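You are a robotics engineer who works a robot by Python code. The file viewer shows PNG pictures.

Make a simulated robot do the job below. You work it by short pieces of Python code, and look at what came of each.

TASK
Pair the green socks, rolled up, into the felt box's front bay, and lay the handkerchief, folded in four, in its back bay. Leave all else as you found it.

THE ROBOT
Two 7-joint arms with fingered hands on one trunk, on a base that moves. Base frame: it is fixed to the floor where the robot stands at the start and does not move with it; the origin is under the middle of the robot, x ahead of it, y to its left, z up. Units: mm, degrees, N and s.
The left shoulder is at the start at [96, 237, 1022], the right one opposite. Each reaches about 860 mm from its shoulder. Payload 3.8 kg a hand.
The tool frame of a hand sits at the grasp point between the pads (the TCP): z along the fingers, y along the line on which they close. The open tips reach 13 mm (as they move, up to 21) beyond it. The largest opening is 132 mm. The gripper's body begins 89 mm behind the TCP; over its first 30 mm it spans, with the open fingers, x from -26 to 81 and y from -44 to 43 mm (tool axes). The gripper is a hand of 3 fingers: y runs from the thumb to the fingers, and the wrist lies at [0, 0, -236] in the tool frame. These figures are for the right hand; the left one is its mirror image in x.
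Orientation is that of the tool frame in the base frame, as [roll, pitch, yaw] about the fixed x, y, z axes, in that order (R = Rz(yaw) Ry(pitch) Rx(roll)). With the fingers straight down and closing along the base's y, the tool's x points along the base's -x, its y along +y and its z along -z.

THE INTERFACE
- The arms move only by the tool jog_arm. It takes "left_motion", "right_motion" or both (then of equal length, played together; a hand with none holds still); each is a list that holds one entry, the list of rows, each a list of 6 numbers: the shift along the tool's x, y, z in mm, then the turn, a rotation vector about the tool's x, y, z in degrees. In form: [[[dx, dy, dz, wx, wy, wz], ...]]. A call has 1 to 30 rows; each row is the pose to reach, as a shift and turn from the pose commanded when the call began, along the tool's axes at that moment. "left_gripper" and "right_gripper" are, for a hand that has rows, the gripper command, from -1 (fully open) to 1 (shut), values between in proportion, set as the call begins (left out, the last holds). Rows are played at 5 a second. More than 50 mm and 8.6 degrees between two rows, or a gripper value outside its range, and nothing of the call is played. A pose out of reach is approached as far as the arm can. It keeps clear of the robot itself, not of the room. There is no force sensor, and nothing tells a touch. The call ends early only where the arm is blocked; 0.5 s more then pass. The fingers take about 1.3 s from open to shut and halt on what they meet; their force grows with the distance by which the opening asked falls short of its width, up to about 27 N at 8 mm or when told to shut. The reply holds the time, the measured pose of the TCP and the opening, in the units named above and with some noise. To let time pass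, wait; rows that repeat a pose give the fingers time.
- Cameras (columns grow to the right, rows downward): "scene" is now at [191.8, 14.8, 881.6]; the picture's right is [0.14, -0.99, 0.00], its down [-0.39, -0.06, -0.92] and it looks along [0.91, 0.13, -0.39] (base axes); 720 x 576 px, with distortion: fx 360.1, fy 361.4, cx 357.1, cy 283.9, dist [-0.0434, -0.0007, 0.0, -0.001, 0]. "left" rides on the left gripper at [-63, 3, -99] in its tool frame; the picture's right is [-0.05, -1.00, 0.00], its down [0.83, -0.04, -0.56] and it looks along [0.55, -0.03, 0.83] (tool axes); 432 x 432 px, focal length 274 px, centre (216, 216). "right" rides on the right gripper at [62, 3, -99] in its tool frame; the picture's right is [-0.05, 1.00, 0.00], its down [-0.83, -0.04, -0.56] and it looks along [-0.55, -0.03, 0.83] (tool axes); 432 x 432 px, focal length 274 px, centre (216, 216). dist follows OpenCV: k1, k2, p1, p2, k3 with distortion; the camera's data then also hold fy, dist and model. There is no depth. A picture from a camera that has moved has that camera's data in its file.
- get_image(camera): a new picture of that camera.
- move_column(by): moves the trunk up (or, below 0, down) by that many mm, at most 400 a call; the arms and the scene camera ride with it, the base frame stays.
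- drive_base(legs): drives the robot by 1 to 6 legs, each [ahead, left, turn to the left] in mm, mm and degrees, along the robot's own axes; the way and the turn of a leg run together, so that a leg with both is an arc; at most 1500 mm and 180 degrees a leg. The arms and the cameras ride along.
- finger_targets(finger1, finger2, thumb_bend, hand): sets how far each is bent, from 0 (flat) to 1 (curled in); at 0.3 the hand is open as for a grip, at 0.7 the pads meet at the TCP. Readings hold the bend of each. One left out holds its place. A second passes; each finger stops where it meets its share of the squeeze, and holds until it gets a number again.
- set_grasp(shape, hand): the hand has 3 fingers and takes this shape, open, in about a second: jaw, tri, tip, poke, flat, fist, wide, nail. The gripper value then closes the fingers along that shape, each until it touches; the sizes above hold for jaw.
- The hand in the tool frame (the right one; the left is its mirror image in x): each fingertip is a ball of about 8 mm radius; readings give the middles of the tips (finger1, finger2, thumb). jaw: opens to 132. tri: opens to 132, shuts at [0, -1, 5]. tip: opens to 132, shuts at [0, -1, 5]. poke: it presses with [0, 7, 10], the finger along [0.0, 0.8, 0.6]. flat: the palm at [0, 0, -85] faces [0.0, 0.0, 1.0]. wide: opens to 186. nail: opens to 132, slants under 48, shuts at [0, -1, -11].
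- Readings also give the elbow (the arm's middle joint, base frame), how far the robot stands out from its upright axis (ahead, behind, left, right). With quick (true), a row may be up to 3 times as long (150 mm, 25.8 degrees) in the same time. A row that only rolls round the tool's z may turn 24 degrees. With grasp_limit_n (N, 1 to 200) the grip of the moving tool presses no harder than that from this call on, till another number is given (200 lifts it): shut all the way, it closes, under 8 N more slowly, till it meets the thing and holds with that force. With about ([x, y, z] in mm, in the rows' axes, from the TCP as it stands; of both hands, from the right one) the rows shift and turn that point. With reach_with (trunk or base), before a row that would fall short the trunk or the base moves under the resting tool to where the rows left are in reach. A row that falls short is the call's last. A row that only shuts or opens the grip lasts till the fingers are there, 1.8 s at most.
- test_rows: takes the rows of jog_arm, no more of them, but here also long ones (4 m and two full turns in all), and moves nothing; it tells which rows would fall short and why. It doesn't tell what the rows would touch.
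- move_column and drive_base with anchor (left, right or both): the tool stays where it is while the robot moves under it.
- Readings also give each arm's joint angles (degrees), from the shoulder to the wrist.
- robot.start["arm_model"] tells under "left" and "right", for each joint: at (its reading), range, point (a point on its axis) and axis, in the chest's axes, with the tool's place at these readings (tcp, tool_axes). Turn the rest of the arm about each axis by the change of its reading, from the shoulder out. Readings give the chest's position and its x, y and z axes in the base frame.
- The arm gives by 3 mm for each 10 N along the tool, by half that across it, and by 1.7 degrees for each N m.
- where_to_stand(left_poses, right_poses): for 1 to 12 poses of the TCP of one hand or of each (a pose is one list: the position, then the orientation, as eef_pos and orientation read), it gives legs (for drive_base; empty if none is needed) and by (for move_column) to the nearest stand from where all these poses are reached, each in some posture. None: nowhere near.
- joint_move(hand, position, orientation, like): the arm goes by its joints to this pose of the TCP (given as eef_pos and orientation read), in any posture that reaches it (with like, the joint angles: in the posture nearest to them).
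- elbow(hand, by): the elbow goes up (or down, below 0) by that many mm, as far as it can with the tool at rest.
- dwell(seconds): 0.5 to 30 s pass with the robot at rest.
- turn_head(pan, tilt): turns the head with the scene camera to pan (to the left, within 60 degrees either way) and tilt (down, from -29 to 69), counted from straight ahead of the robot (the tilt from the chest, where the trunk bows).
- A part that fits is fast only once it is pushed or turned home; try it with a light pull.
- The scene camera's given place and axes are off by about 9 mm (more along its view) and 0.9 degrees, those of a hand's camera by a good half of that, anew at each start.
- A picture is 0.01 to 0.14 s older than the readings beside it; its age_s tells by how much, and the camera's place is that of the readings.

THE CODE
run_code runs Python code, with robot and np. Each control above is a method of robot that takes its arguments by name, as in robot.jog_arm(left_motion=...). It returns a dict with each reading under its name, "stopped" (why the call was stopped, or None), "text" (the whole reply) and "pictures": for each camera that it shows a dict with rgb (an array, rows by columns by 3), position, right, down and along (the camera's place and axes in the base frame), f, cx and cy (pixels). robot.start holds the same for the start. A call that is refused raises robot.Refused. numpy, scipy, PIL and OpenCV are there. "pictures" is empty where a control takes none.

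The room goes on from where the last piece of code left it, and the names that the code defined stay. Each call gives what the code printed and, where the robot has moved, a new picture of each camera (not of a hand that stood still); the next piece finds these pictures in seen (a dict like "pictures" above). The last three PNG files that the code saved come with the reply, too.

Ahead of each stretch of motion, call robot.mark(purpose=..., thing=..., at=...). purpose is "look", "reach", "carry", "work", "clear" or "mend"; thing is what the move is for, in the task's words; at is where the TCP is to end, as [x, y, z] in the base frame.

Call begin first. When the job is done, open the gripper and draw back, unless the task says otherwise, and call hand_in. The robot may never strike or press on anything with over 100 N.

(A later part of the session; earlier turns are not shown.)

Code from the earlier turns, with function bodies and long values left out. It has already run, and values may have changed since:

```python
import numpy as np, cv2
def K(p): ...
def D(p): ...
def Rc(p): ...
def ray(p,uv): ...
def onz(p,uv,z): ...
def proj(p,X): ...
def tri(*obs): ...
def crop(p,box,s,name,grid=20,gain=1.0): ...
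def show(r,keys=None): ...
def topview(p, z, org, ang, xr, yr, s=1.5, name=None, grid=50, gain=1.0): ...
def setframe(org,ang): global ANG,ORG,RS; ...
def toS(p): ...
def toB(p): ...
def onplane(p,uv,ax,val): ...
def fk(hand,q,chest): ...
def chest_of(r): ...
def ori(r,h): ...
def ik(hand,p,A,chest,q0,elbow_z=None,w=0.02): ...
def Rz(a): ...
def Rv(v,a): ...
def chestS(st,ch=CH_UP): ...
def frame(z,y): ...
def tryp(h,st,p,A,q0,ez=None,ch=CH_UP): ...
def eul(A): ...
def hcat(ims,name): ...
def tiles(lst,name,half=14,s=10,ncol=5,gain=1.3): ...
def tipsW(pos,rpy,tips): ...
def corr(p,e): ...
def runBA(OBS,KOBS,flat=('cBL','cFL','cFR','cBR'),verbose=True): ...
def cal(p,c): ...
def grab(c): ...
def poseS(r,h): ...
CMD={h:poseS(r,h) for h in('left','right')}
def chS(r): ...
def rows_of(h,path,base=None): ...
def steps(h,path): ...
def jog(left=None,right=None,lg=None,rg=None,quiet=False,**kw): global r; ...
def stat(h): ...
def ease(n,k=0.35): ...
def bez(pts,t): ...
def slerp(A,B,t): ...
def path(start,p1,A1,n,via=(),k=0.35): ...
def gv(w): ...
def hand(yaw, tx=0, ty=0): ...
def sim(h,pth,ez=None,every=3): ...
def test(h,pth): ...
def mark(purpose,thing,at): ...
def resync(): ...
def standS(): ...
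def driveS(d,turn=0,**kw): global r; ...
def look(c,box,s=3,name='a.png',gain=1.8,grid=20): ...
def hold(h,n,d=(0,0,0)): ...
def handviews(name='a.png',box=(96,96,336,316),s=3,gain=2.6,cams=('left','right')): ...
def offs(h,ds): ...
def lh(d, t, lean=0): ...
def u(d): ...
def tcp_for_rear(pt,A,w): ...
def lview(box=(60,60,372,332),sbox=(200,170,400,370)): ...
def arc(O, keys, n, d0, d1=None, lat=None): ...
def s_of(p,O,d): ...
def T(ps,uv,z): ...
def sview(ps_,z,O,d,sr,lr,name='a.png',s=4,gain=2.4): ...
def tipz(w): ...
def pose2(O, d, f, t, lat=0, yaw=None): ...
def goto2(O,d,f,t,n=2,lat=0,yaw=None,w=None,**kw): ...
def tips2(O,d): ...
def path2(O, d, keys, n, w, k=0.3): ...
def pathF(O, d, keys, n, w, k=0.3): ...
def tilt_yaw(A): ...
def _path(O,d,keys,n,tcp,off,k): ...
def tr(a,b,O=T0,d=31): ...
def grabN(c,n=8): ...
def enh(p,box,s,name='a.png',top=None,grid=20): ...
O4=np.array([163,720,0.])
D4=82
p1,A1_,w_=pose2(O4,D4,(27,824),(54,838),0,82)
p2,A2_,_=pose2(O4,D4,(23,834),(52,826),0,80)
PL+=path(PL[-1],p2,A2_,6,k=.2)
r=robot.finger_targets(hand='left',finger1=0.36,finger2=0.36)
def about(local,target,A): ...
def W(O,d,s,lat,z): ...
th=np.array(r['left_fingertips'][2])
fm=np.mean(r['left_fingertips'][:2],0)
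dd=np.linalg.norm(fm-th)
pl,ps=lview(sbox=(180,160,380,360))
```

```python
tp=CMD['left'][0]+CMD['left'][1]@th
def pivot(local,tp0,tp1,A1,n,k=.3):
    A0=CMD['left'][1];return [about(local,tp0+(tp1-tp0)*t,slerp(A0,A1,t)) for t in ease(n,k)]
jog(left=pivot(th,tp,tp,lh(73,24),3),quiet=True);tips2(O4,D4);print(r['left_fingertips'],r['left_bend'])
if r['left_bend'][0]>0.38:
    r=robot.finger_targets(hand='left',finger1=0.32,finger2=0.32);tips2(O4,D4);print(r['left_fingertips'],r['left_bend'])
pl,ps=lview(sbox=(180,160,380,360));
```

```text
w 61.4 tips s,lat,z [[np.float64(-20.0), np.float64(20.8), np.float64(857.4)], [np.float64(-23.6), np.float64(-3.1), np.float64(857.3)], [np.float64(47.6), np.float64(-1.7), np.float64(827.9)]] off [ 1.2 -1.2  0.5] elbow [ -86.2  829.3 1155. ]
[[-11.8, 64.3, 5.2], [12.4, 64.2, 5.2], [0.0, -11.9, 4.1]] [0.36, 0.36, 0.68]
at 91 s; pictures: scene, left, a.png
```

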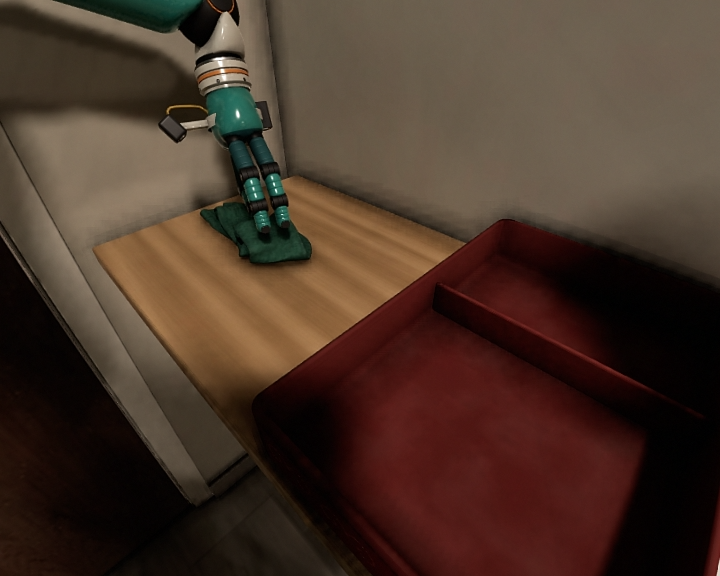

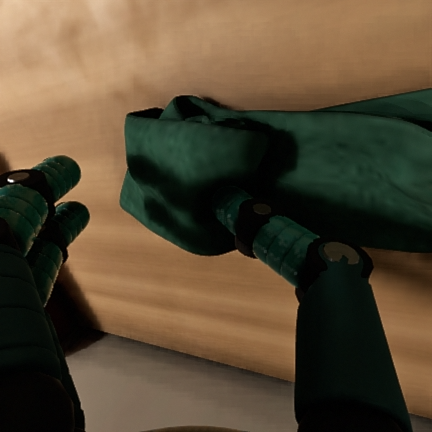

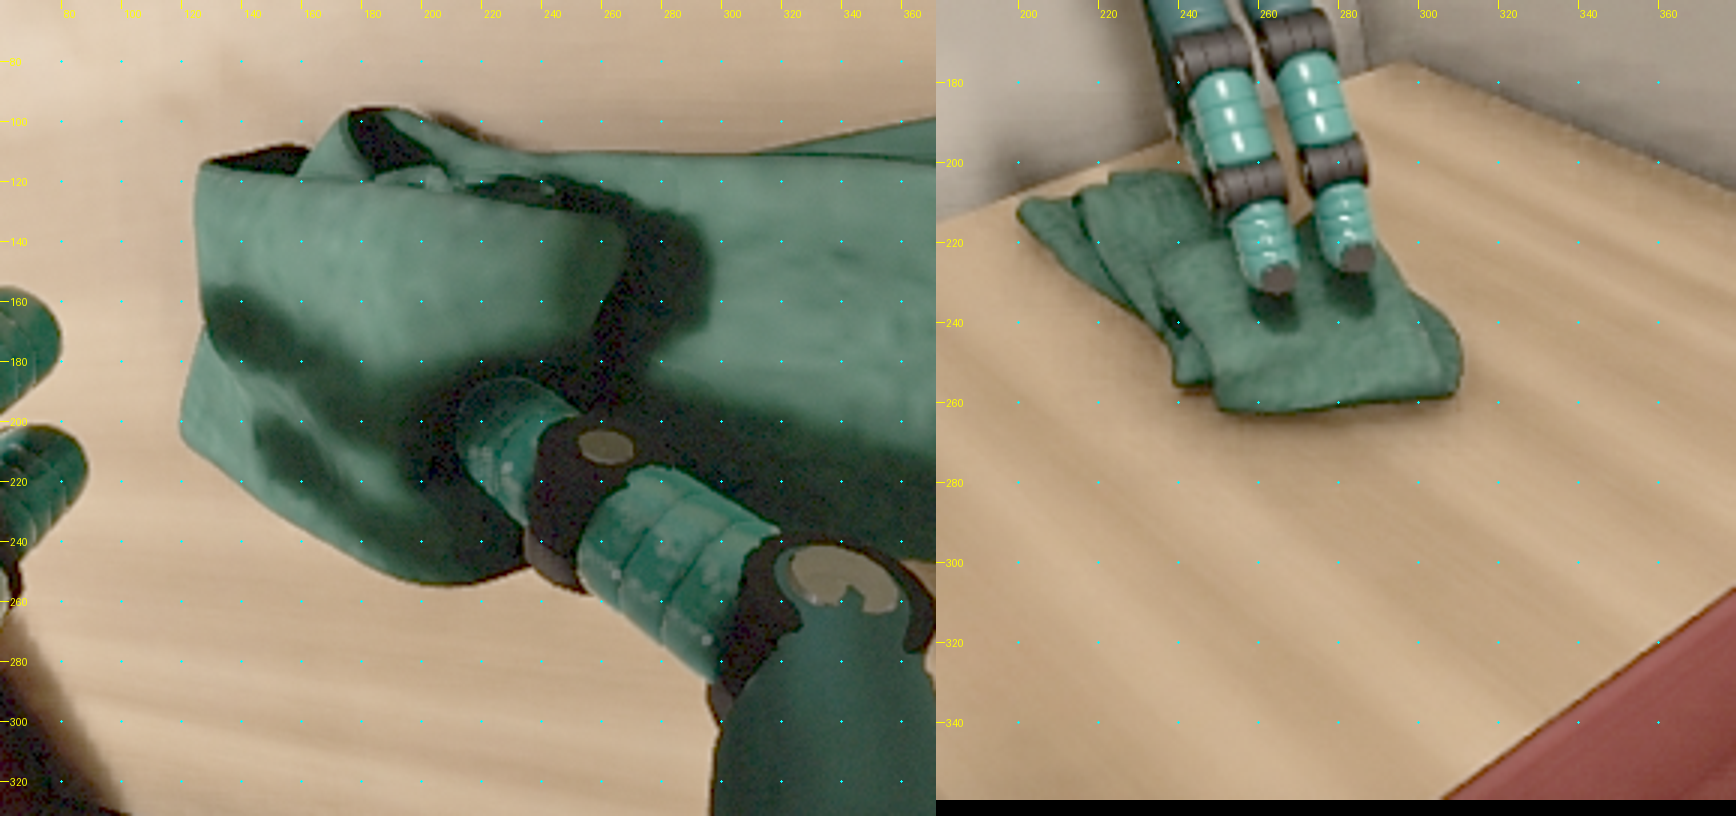

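```python
for uv in [(252,262),(280,261),(308,258)]: X=T(ps,uv,804);print(X,s_of(X,O4,D4),s_of(X,O4,D4+90))
th=np.array(r['left_fingertips'][2]);tp=CMD['left'][0]+CMD['left'][1]@th
tp1=W(O4,D4,45,0,828)
PL=pivot(th,tp,tp1,lh(76,-10),6);print(steps('left',PL))
pe,Ae=PL[-1];print([[round(s_of(x,O4,D4)),round(s_of(x,O4,D4+90)),round(x[2])] for x in pe+np.array(r['left_fingertips'])@Ae.T])
jog(left=PL,quiet=True);tips2(O4,D4)
pl,ps=lview(sbox=(180,160,380,360));
```

```text
[129. 728. 804.] 3.2250160283258125 34.83190769644446
[153.8 704.7 804. ] -16.38649476062922 7.0007411638729256
[181.5 684.9 804. ] -32.18987072803757 -23.186042018267102
[1.8 6.4]
[[-28, 20, 814], [-31, -5, 814], [45, 0, 828]]
w 61.7 tips s,lat,z [[np.float64(-29.0), np.float64(17.1), np.float64(813.2)], [np.float64(-32.0), np.float64(-7.1), np.float64(813.4)], [np.float64(43.5), np.float64(-2.6), np.float64(828.0)]] off [ 2.3 -1.8 -0.1] elbow [ -88.1  833.3 1185.7]
at 92 s; pictures: scene, left, a.png
```

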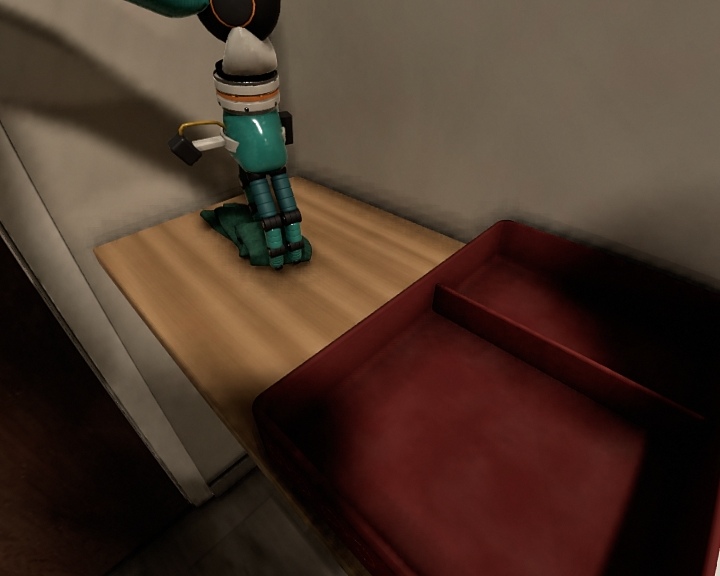

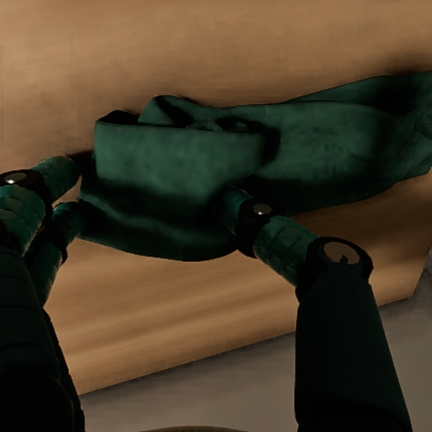

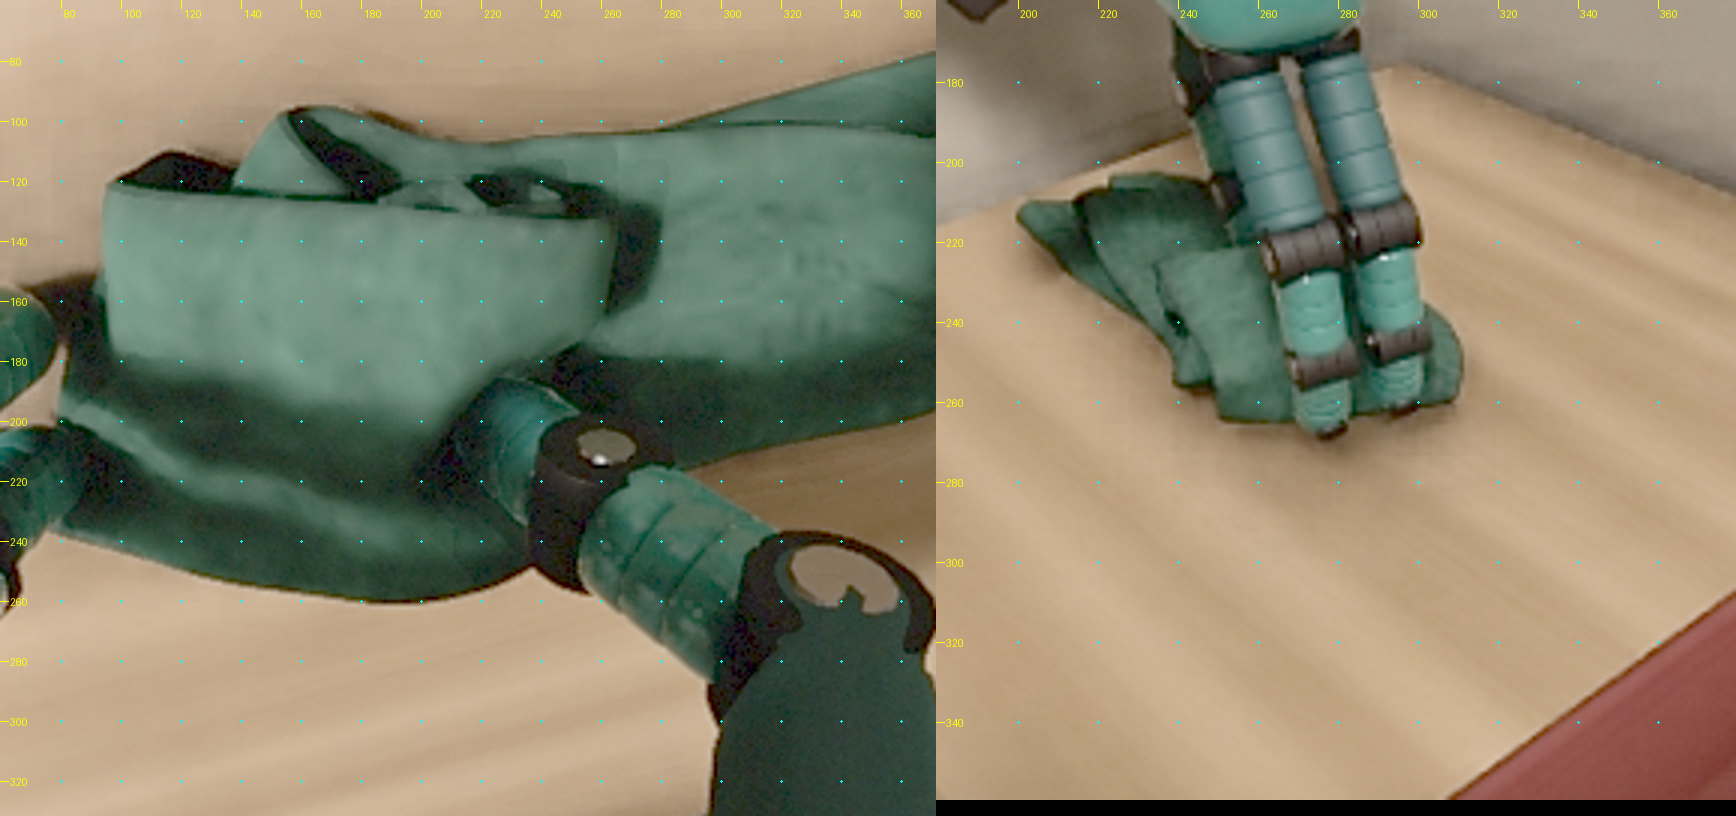

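```python
r=robot.finger_targets(hand='left',finger1=0.68,finger2=0.68);tips2(O4,D4);print(r['left_fingertips'],r['left_bend'])
PL=pivot(th,tp1,W(O4,D4,46,1,827),lh(80,6),5)
jog(left=PL,quiet=True);tips2(O4,D4);print(r['left_fingertips'],r['left_bend'])
pl,ps=lview(sbox=(180,160,380,360));
```

```text
w 31.7 tips s,lat,z [[np.float64(1.2), np.float64(14.0), np.float64(816.8)], [np.float64(-1.7), np.float64(-10.4), np.float64(817.3)], [np.float64(43.7), np.float64(-2.8), np.float64(828.0)]] off [ 2.5 -1.7 -0.1] elbow [ -88.1  833.3 1185.7]
[[-12.2, 33.4, 7.2], [12.3, 33.6, 6.9], [0.0, -11.9, 4.1]] [0.54, 0.54, 0.68]
w 15.1 tips s,lat,z [[np.float64(19.4), np.float64(11.3), np.float64(827.6)], [np.float64(19.3), np.float64(-11.5), np.float64(828.7)], [np.float64(47.2), np.float64(-0.7), np.float64(825.8)]] off [ 1.8 -0.7  0.1] elbow [ -98.2  837.4 1181.7]
[[-11.3, 14.5, 6.4], [11.5, 14.0, 5.2], [-0.2, -13.7, 5.2]] [0.66, 0.66, 0.68]
at 95 s; pictures: scene, left, a.png
```

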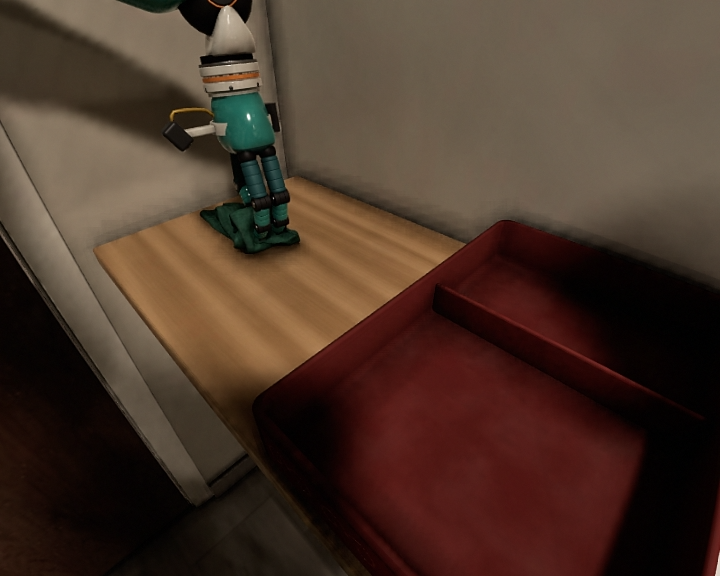

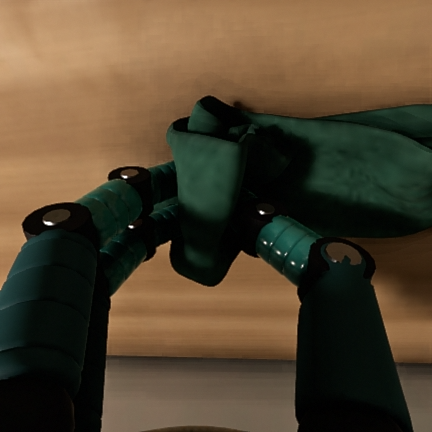

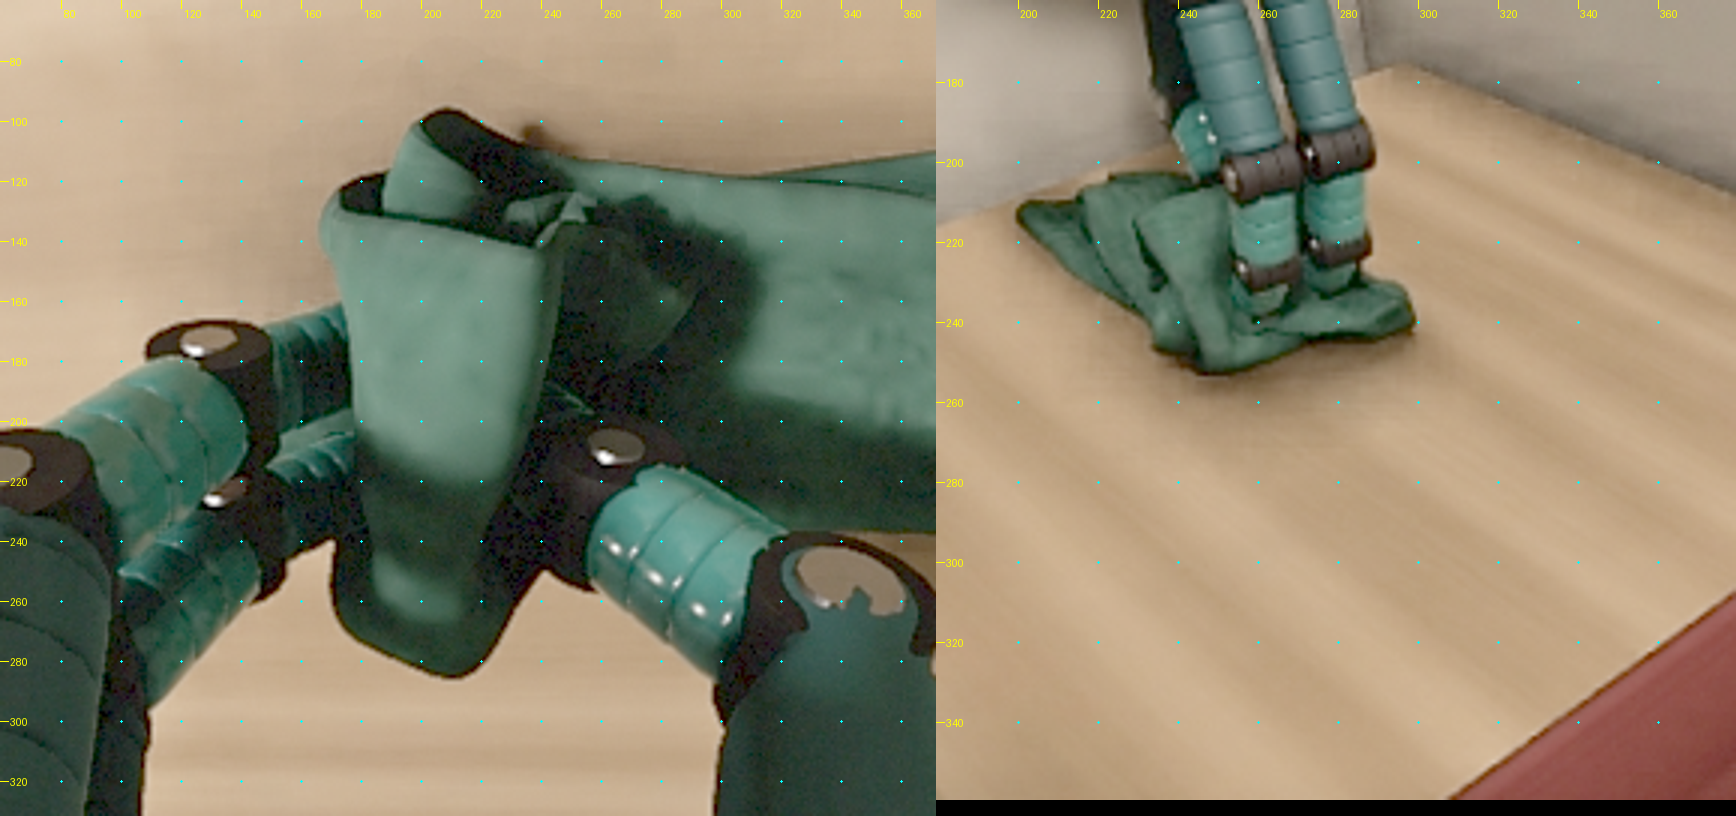

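```python
w=10
PL=path2(O4,D4,[(38,842,14,1,81),(5,850,27,2,82),(-32,850,37,4,83),(-36,850,40,4,83)],13,w);print(steps('left',PL))
jog(left=PL,quiet=True);tips2(O4,D4);print(r['left_bend'])
pl,ps=lview(box=(80,60,432,332),sbox=(200,170,400,370));
sview([pl,ps],806,O4,D4,(-100,170),(-80,80),s=3,name='b.png')
```

```text
[8.5 3.3]
w 14.3 tips s,lat,z [[np.float64(-59.7), np.float64(15.7), np.float64(866.8)], [np.float64(-58.9), np.float64(-8.3), np.float64(866.7)], [np.float64(-38.3), np.float64(4.2), np.float64(849.9)]] off [-0.3 -1.6  1. ] elbow [-109.1  838.8 1152.8]
[0.67, 0.67, 0.68]
at 98 s; pictures: scene, left, a.png, b.png
```

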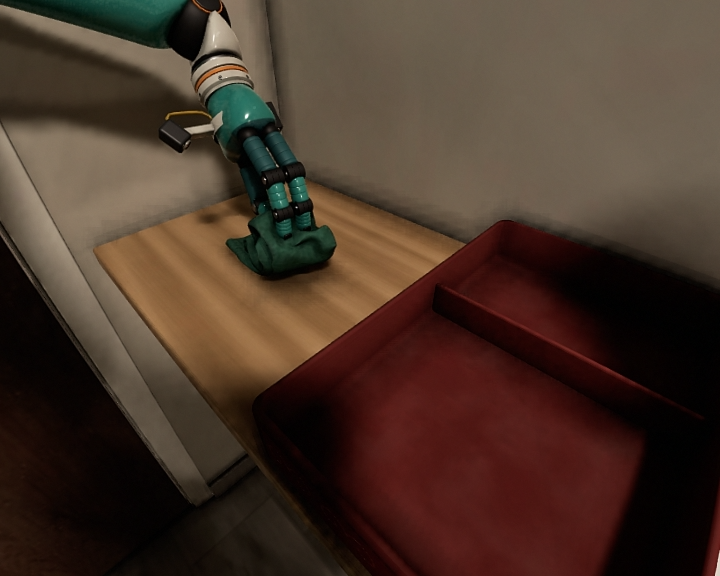

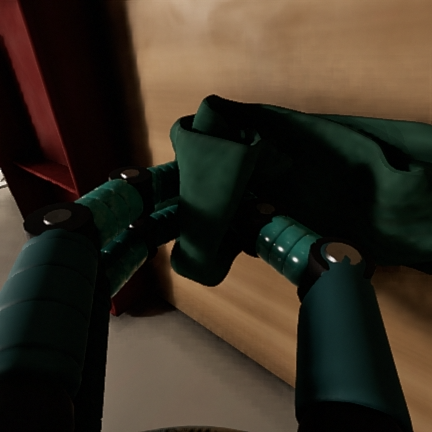

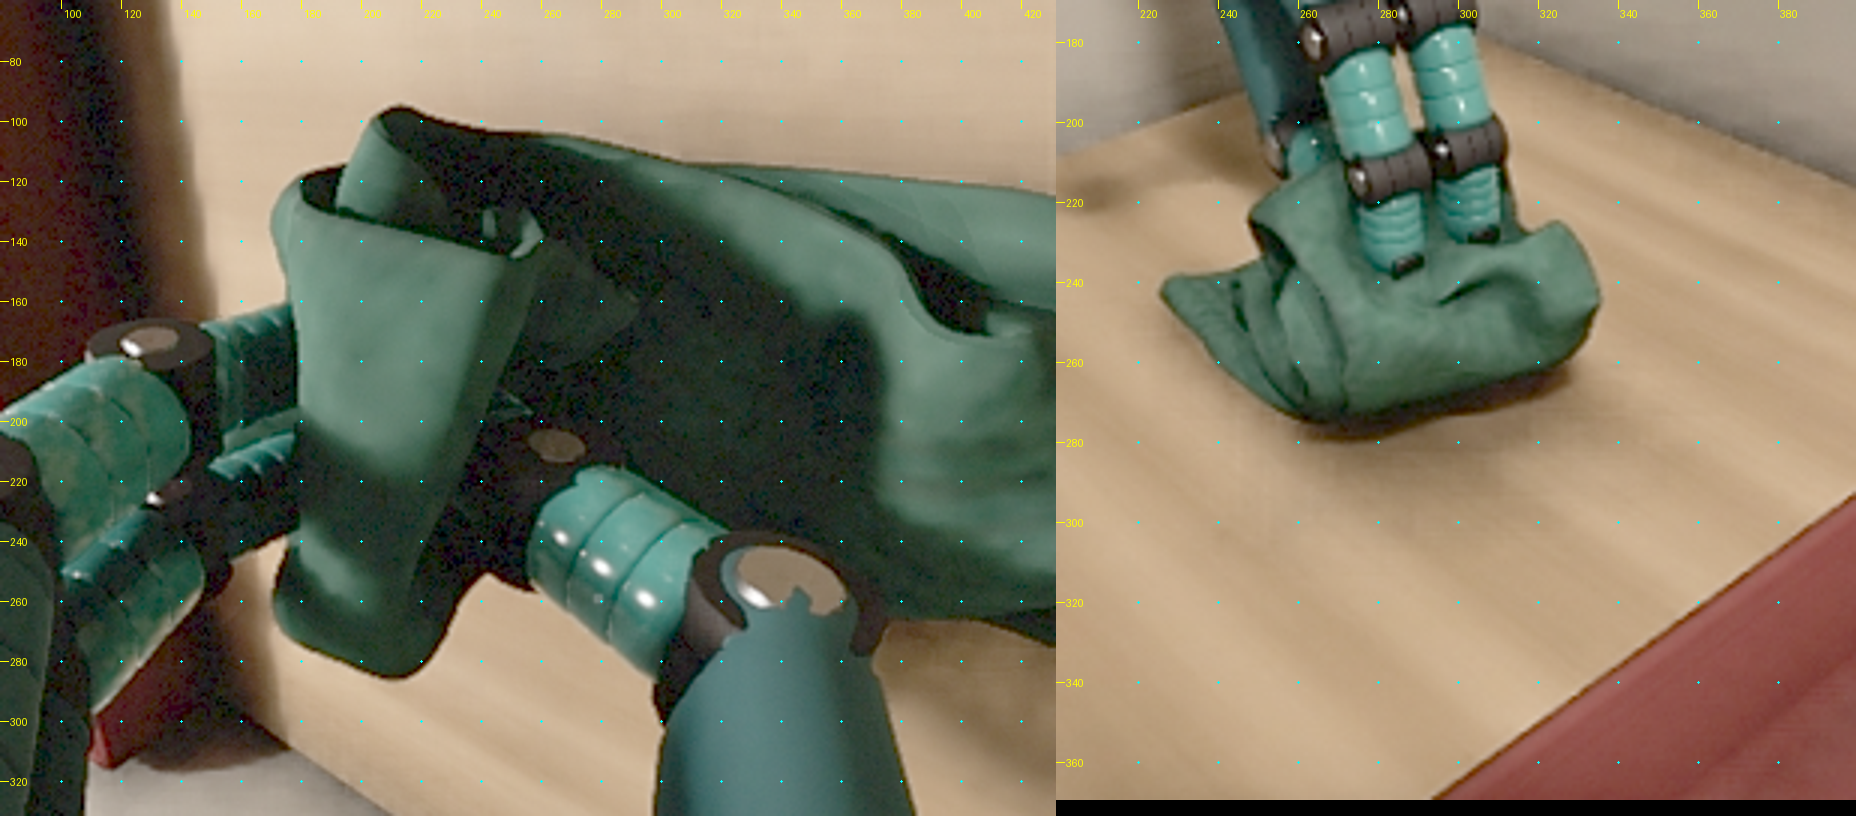

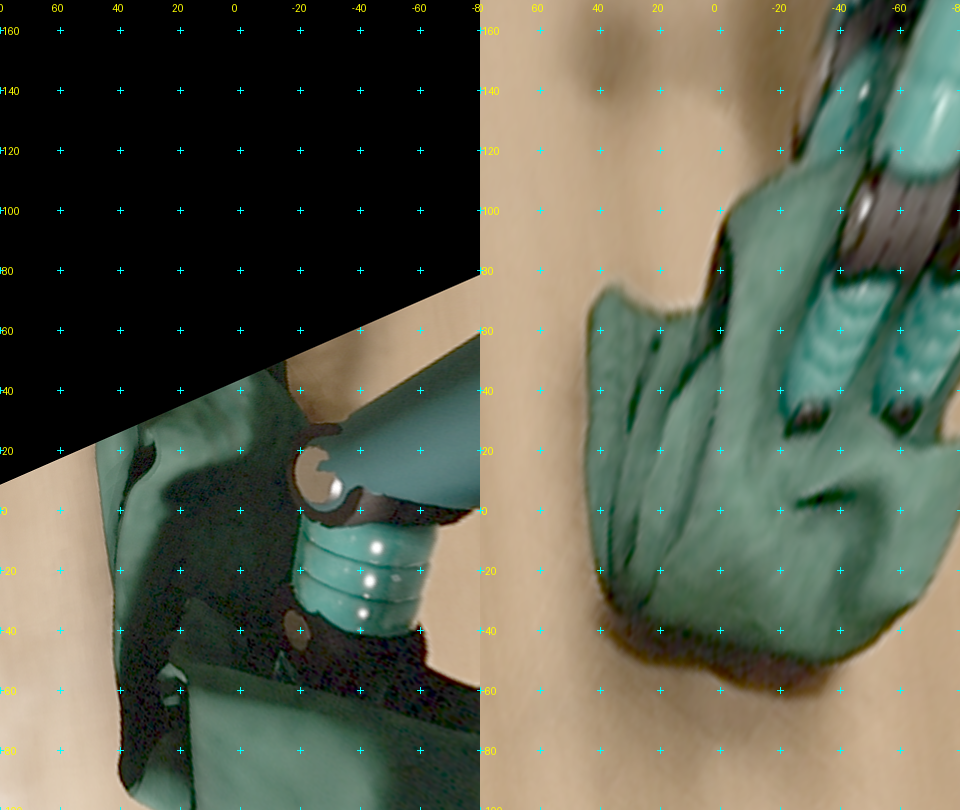

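```python
PL=path2(O4,D4,[(-37,838,46,7,83),(-33,824,49,9,83)],5,w);print(steps('left',PL));sim('left',PL,every=9)
pe,Ae=PL[-1];print('wrist',pe-236*Ae[:,2])
jog(left=PL,quiet=True);tips2(O4,D4);print(r['left_bend'])
pl,ps=lview(box=(80,60,432,332),sbox=(200,170,400,370));
```

```text
[6.  2.6]
0 [151.8 677.2 857.9] err 0.0 0.0 [ 55.5  74.3 -66.9  77.7 -46.7  74.3  74.3] elbow [-105.8  837.5 1144.3]
4 [148.8 682.8 836.8] err 0.0 0.0 [ 52.2  69.8 -65.8  68.1 -41.9  79.1  66.5] elbow [ -99.2  829.4 1117.5]
wrist [170.5 859.6 991.6]
w 14.0 tips s,lat,z [[np.float64(-54.1), np.float64(18.3), np.float64(845.2)], [np.float64(-53.3), np.float64(-5.6), np.float64(845.1)], [np.float64(-35.4), np.float64(6.9), np.float64(825.3)]] off [ 2.  -2.   2.2] elbow [-100.5  828.1 1115.5]
[0.67, 0.67, 0.68]
at 100 s; pictures: scene, left, a.png
```

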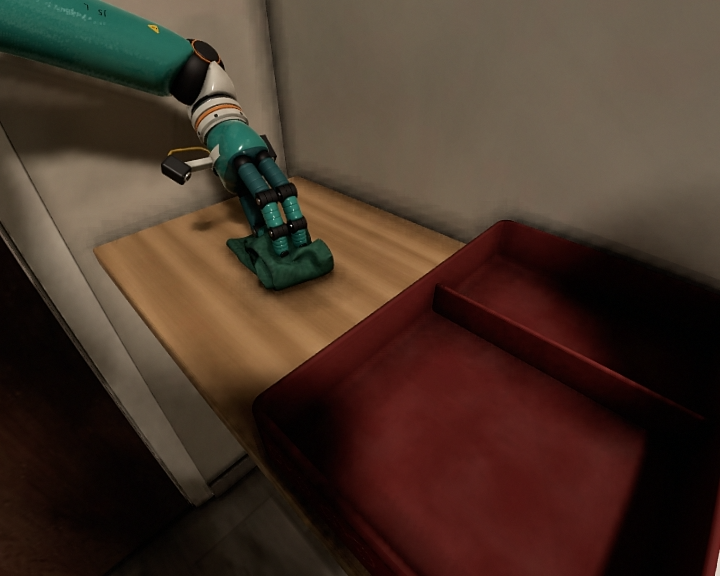

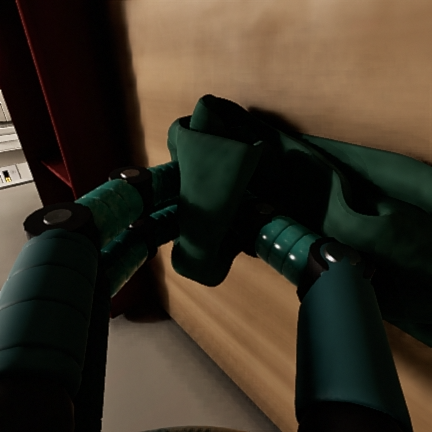

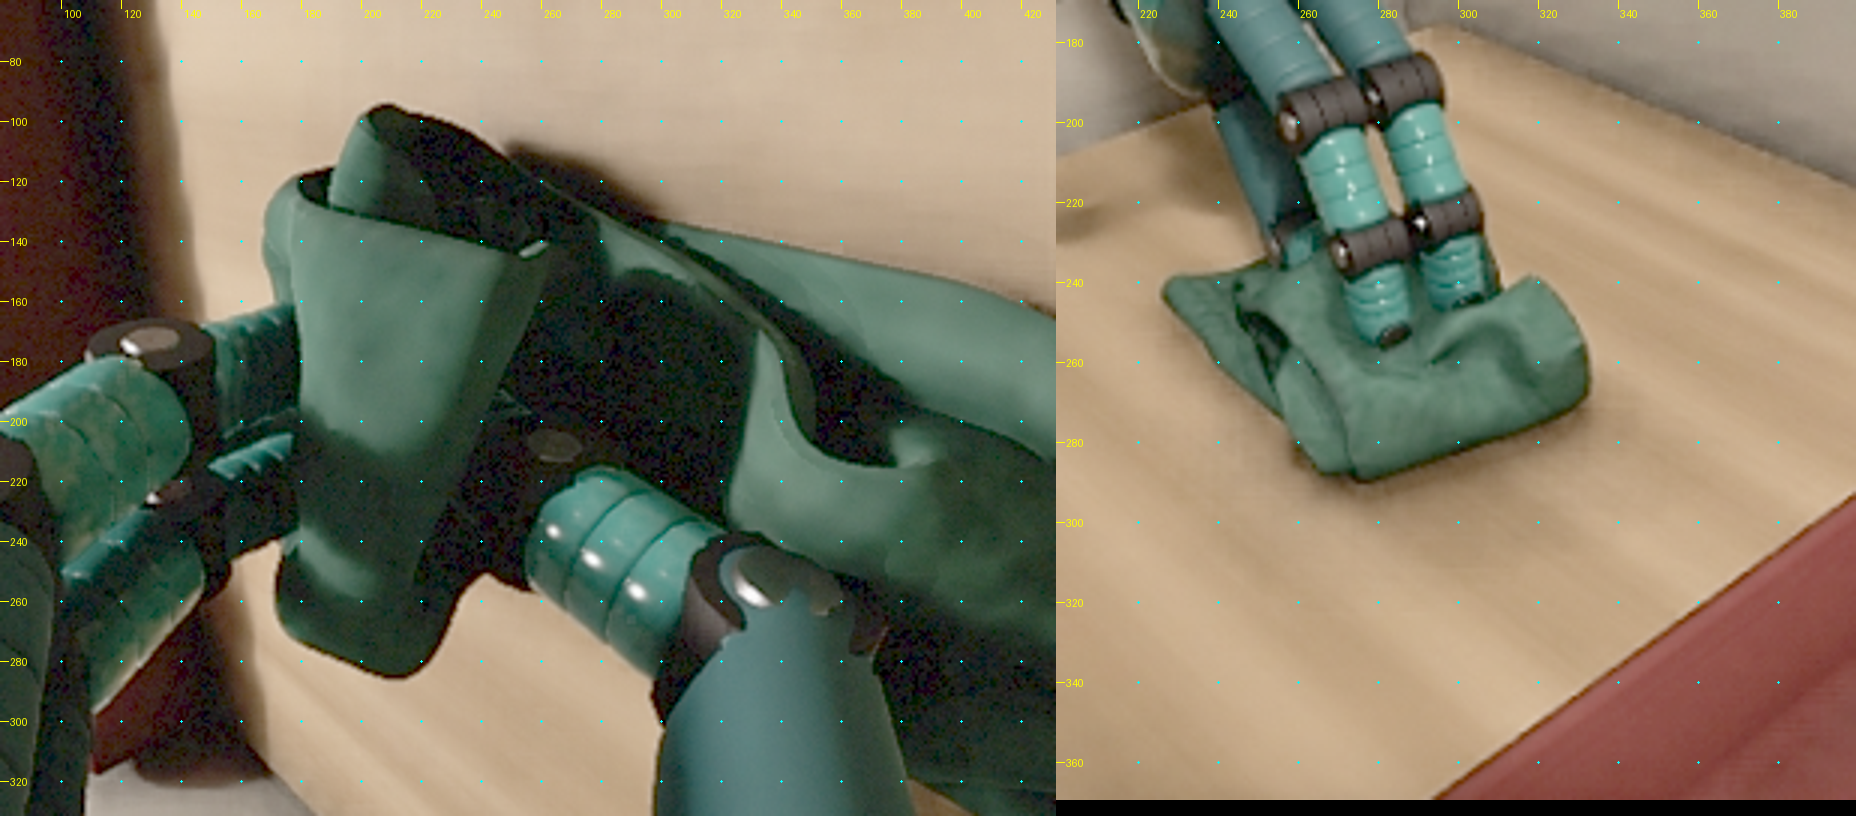

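```python
goto2(O4,D4,(-43,845),(-7,823),n=5,lat=8,yaw=83)
goto2(O4,D4,(-24,843),(36,832),n=5,lat=9,yaw=83)
pl,ps=lview(box=(60,60,412,332),sbox=(200,170,400,370));
```

```text
w 18.7 tips s,lat,z [[np.float64(-40.6), np.float64(19.5), np.float64(844.9)], [np.float64(-39.5), np.float64(-5.0), np.float64(844.6)], [np.float64(-13.5), np.float64(7.0), np.float64(829.6)]] off [ 0.8 -1.6  1.8] elbow [-105.6  839.4 1161.9]
w 43.8 tips s,lat,z [[np.float64(-24.1), np.float64(19.4), np.float64(843.1)], [np.float64(-23.3), np.float64(-4.7), np.float64(843.8)], [np.float64(36.0), np.float64(8.6), np.float64(833.3)]] off [1.1 0.1 1. ] elbow [-105.3  841.7 1186.4]
at 103 s; pictures: scene, left, a.png
```

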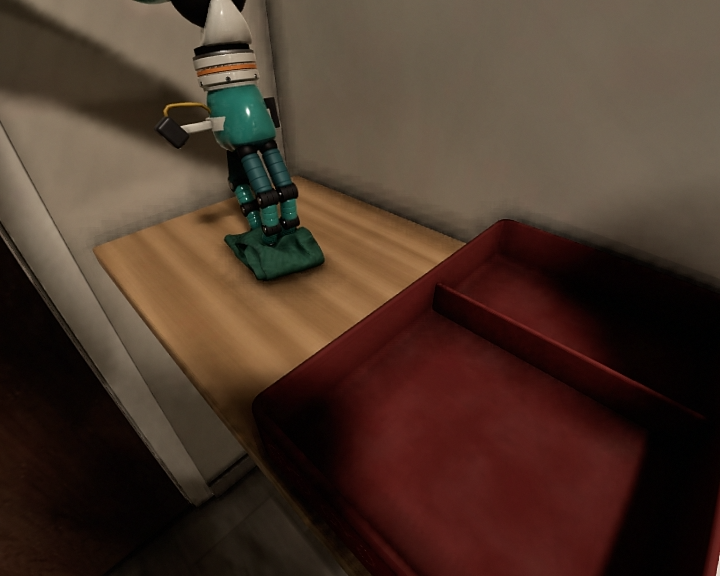

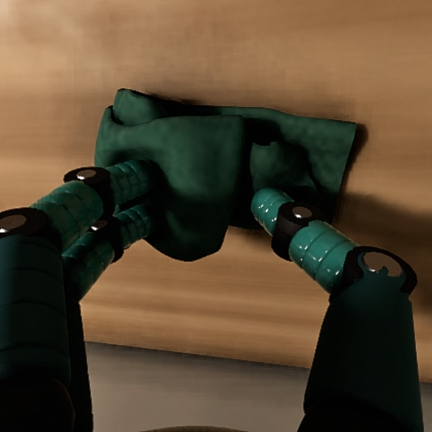

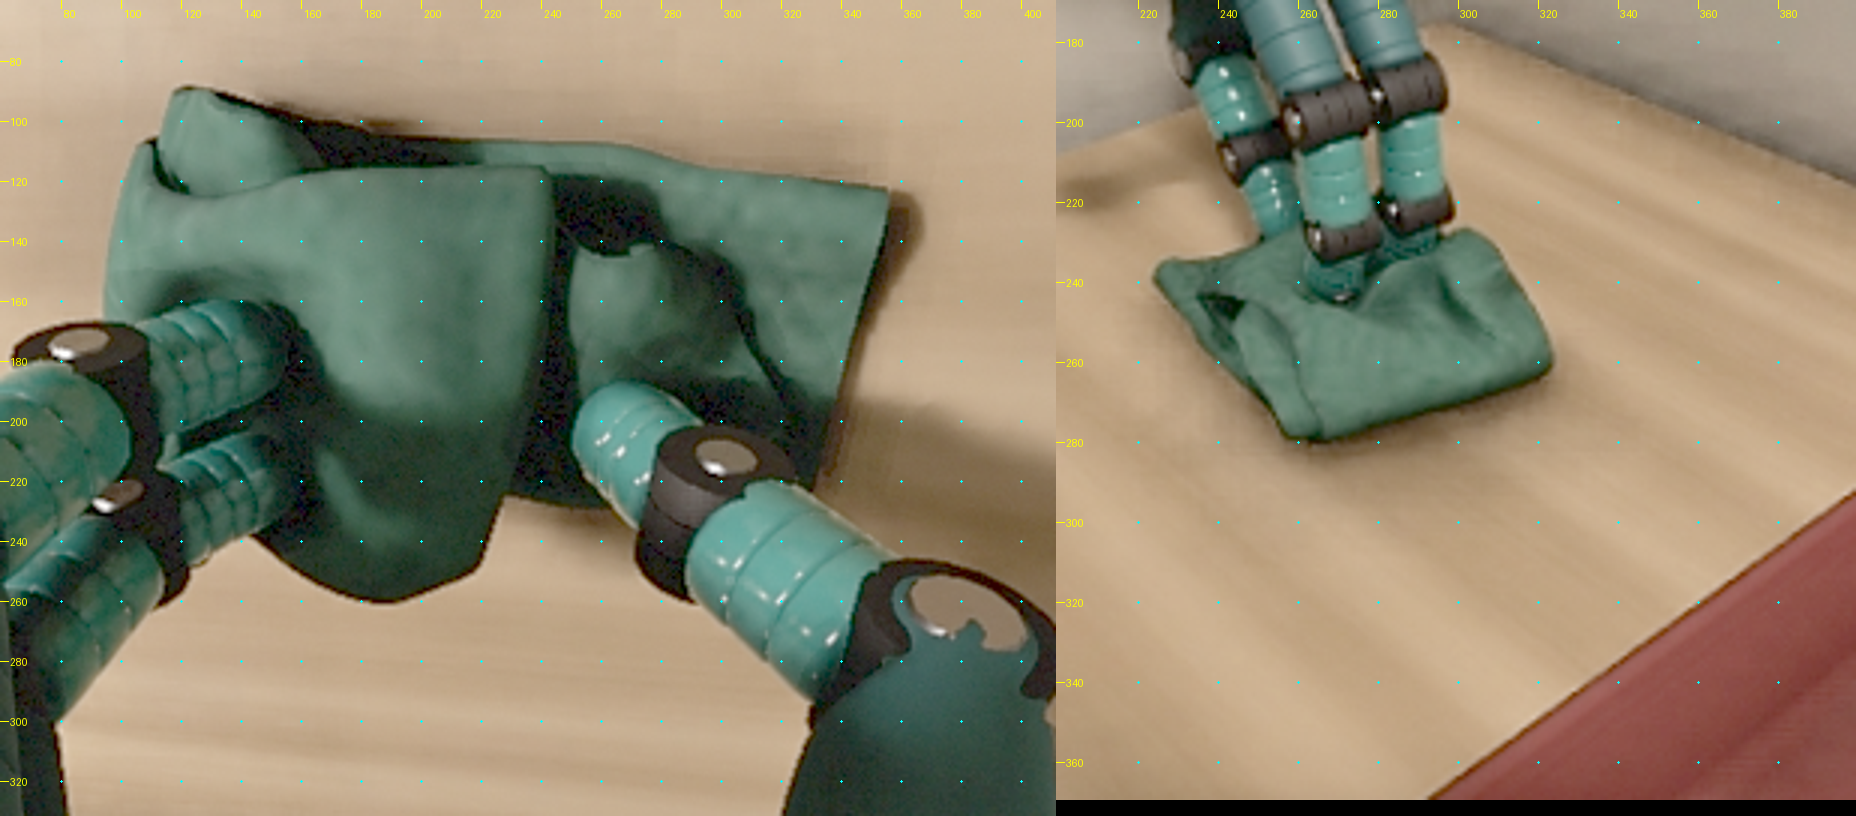

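```python
w=44
PL=pathF(O4,D4,[(-12,843,-6,8,84),(8,842,-14,9,85),(26,840,-14,10,86),(40,836,-12,11,86)],11,w);print(steps('left',PL))
jog(left=PL,quiet=True);tips2(O4,D4)
pl,ps=lview(box=(20,60,372,332),sbox=(180,170,380,370));
```

```text
[7.6 5.4]
w 43.9 tips s,lat,z [[np.float64(37.8), np.float64(19.9), np.float64(837.1)], [np.float64(39.5), np.float64(-4.1), np.float64(837.9)], [np.float64(97.6), np.float64(12.1), np.float64(850.9)]] off [ 2.9 -1.9  1.5] elbow [ -94.8  835.4 1202.6]
at 105 s; pictures: scene, left, a.png
```

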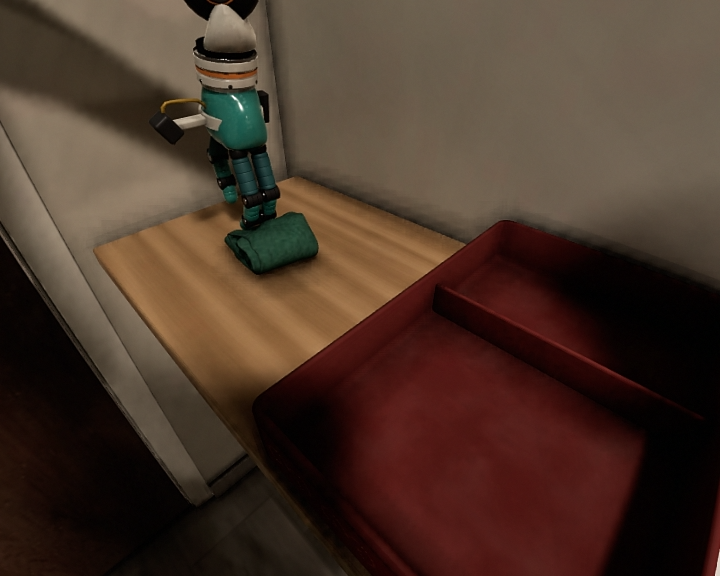

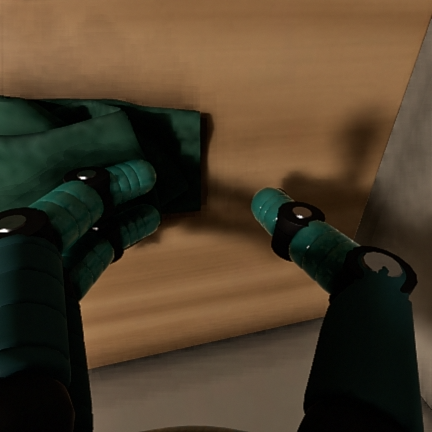

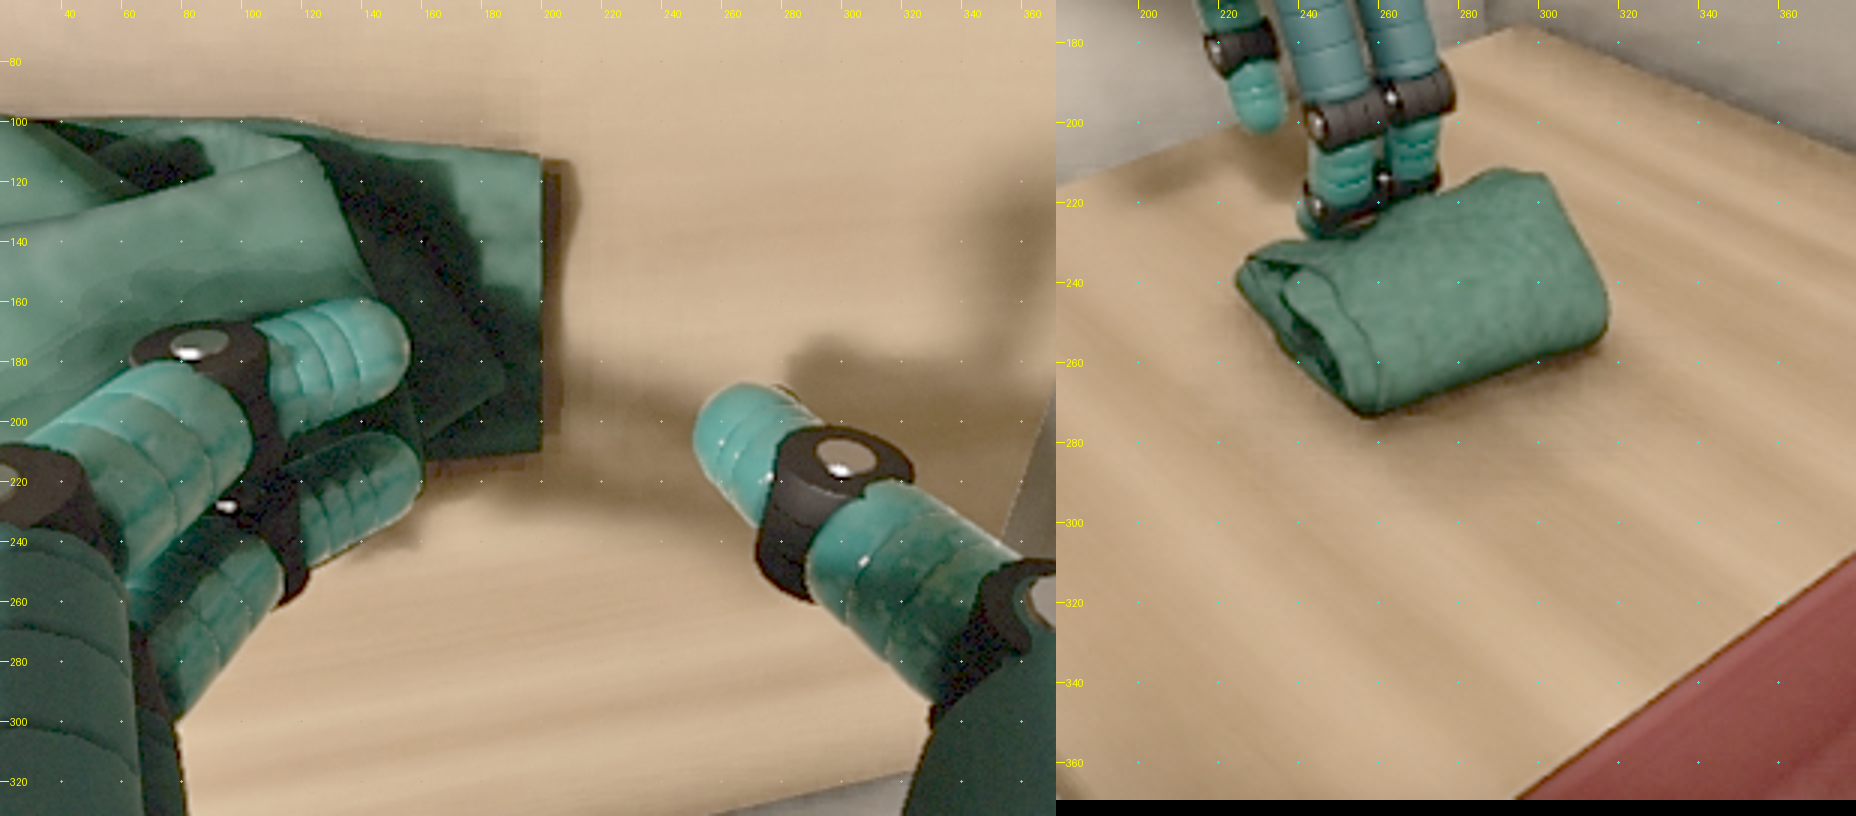

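```python
PL=pathF(O4,D4,[(42,855,-10,10,86),(28,874,-8,7,86),(-5,878,-6,3,86),(-32,868,-4,0,86)],9,w);print(steps('left',PL))
jog(left=PL,quiet=True);tips2(O4,D4)
pl,ps=lview(box=(60,60,412,332),sbox=(180,170,380,370));
sview([pl,ps],806,O4,D4,(-90,110),(-80,80),s=3,name='b.png')
```

```text
[14.   1.1]
w 43.9 tips s,lat,z [[np.float64(-35.4), np.float64(11.1), np.float64(867.3)], [np.float64(-33.5), np.float64(-12.9), np.float64(868.2)], [np.float64(25.8), np.float64(3.5), np.float64(872.6)]] off [ 0.5 -2.6 -0.4] elbow [ -91.3  835.6 1207.4]
at 108 s; pictures: scene, left, a.png, b.png
```

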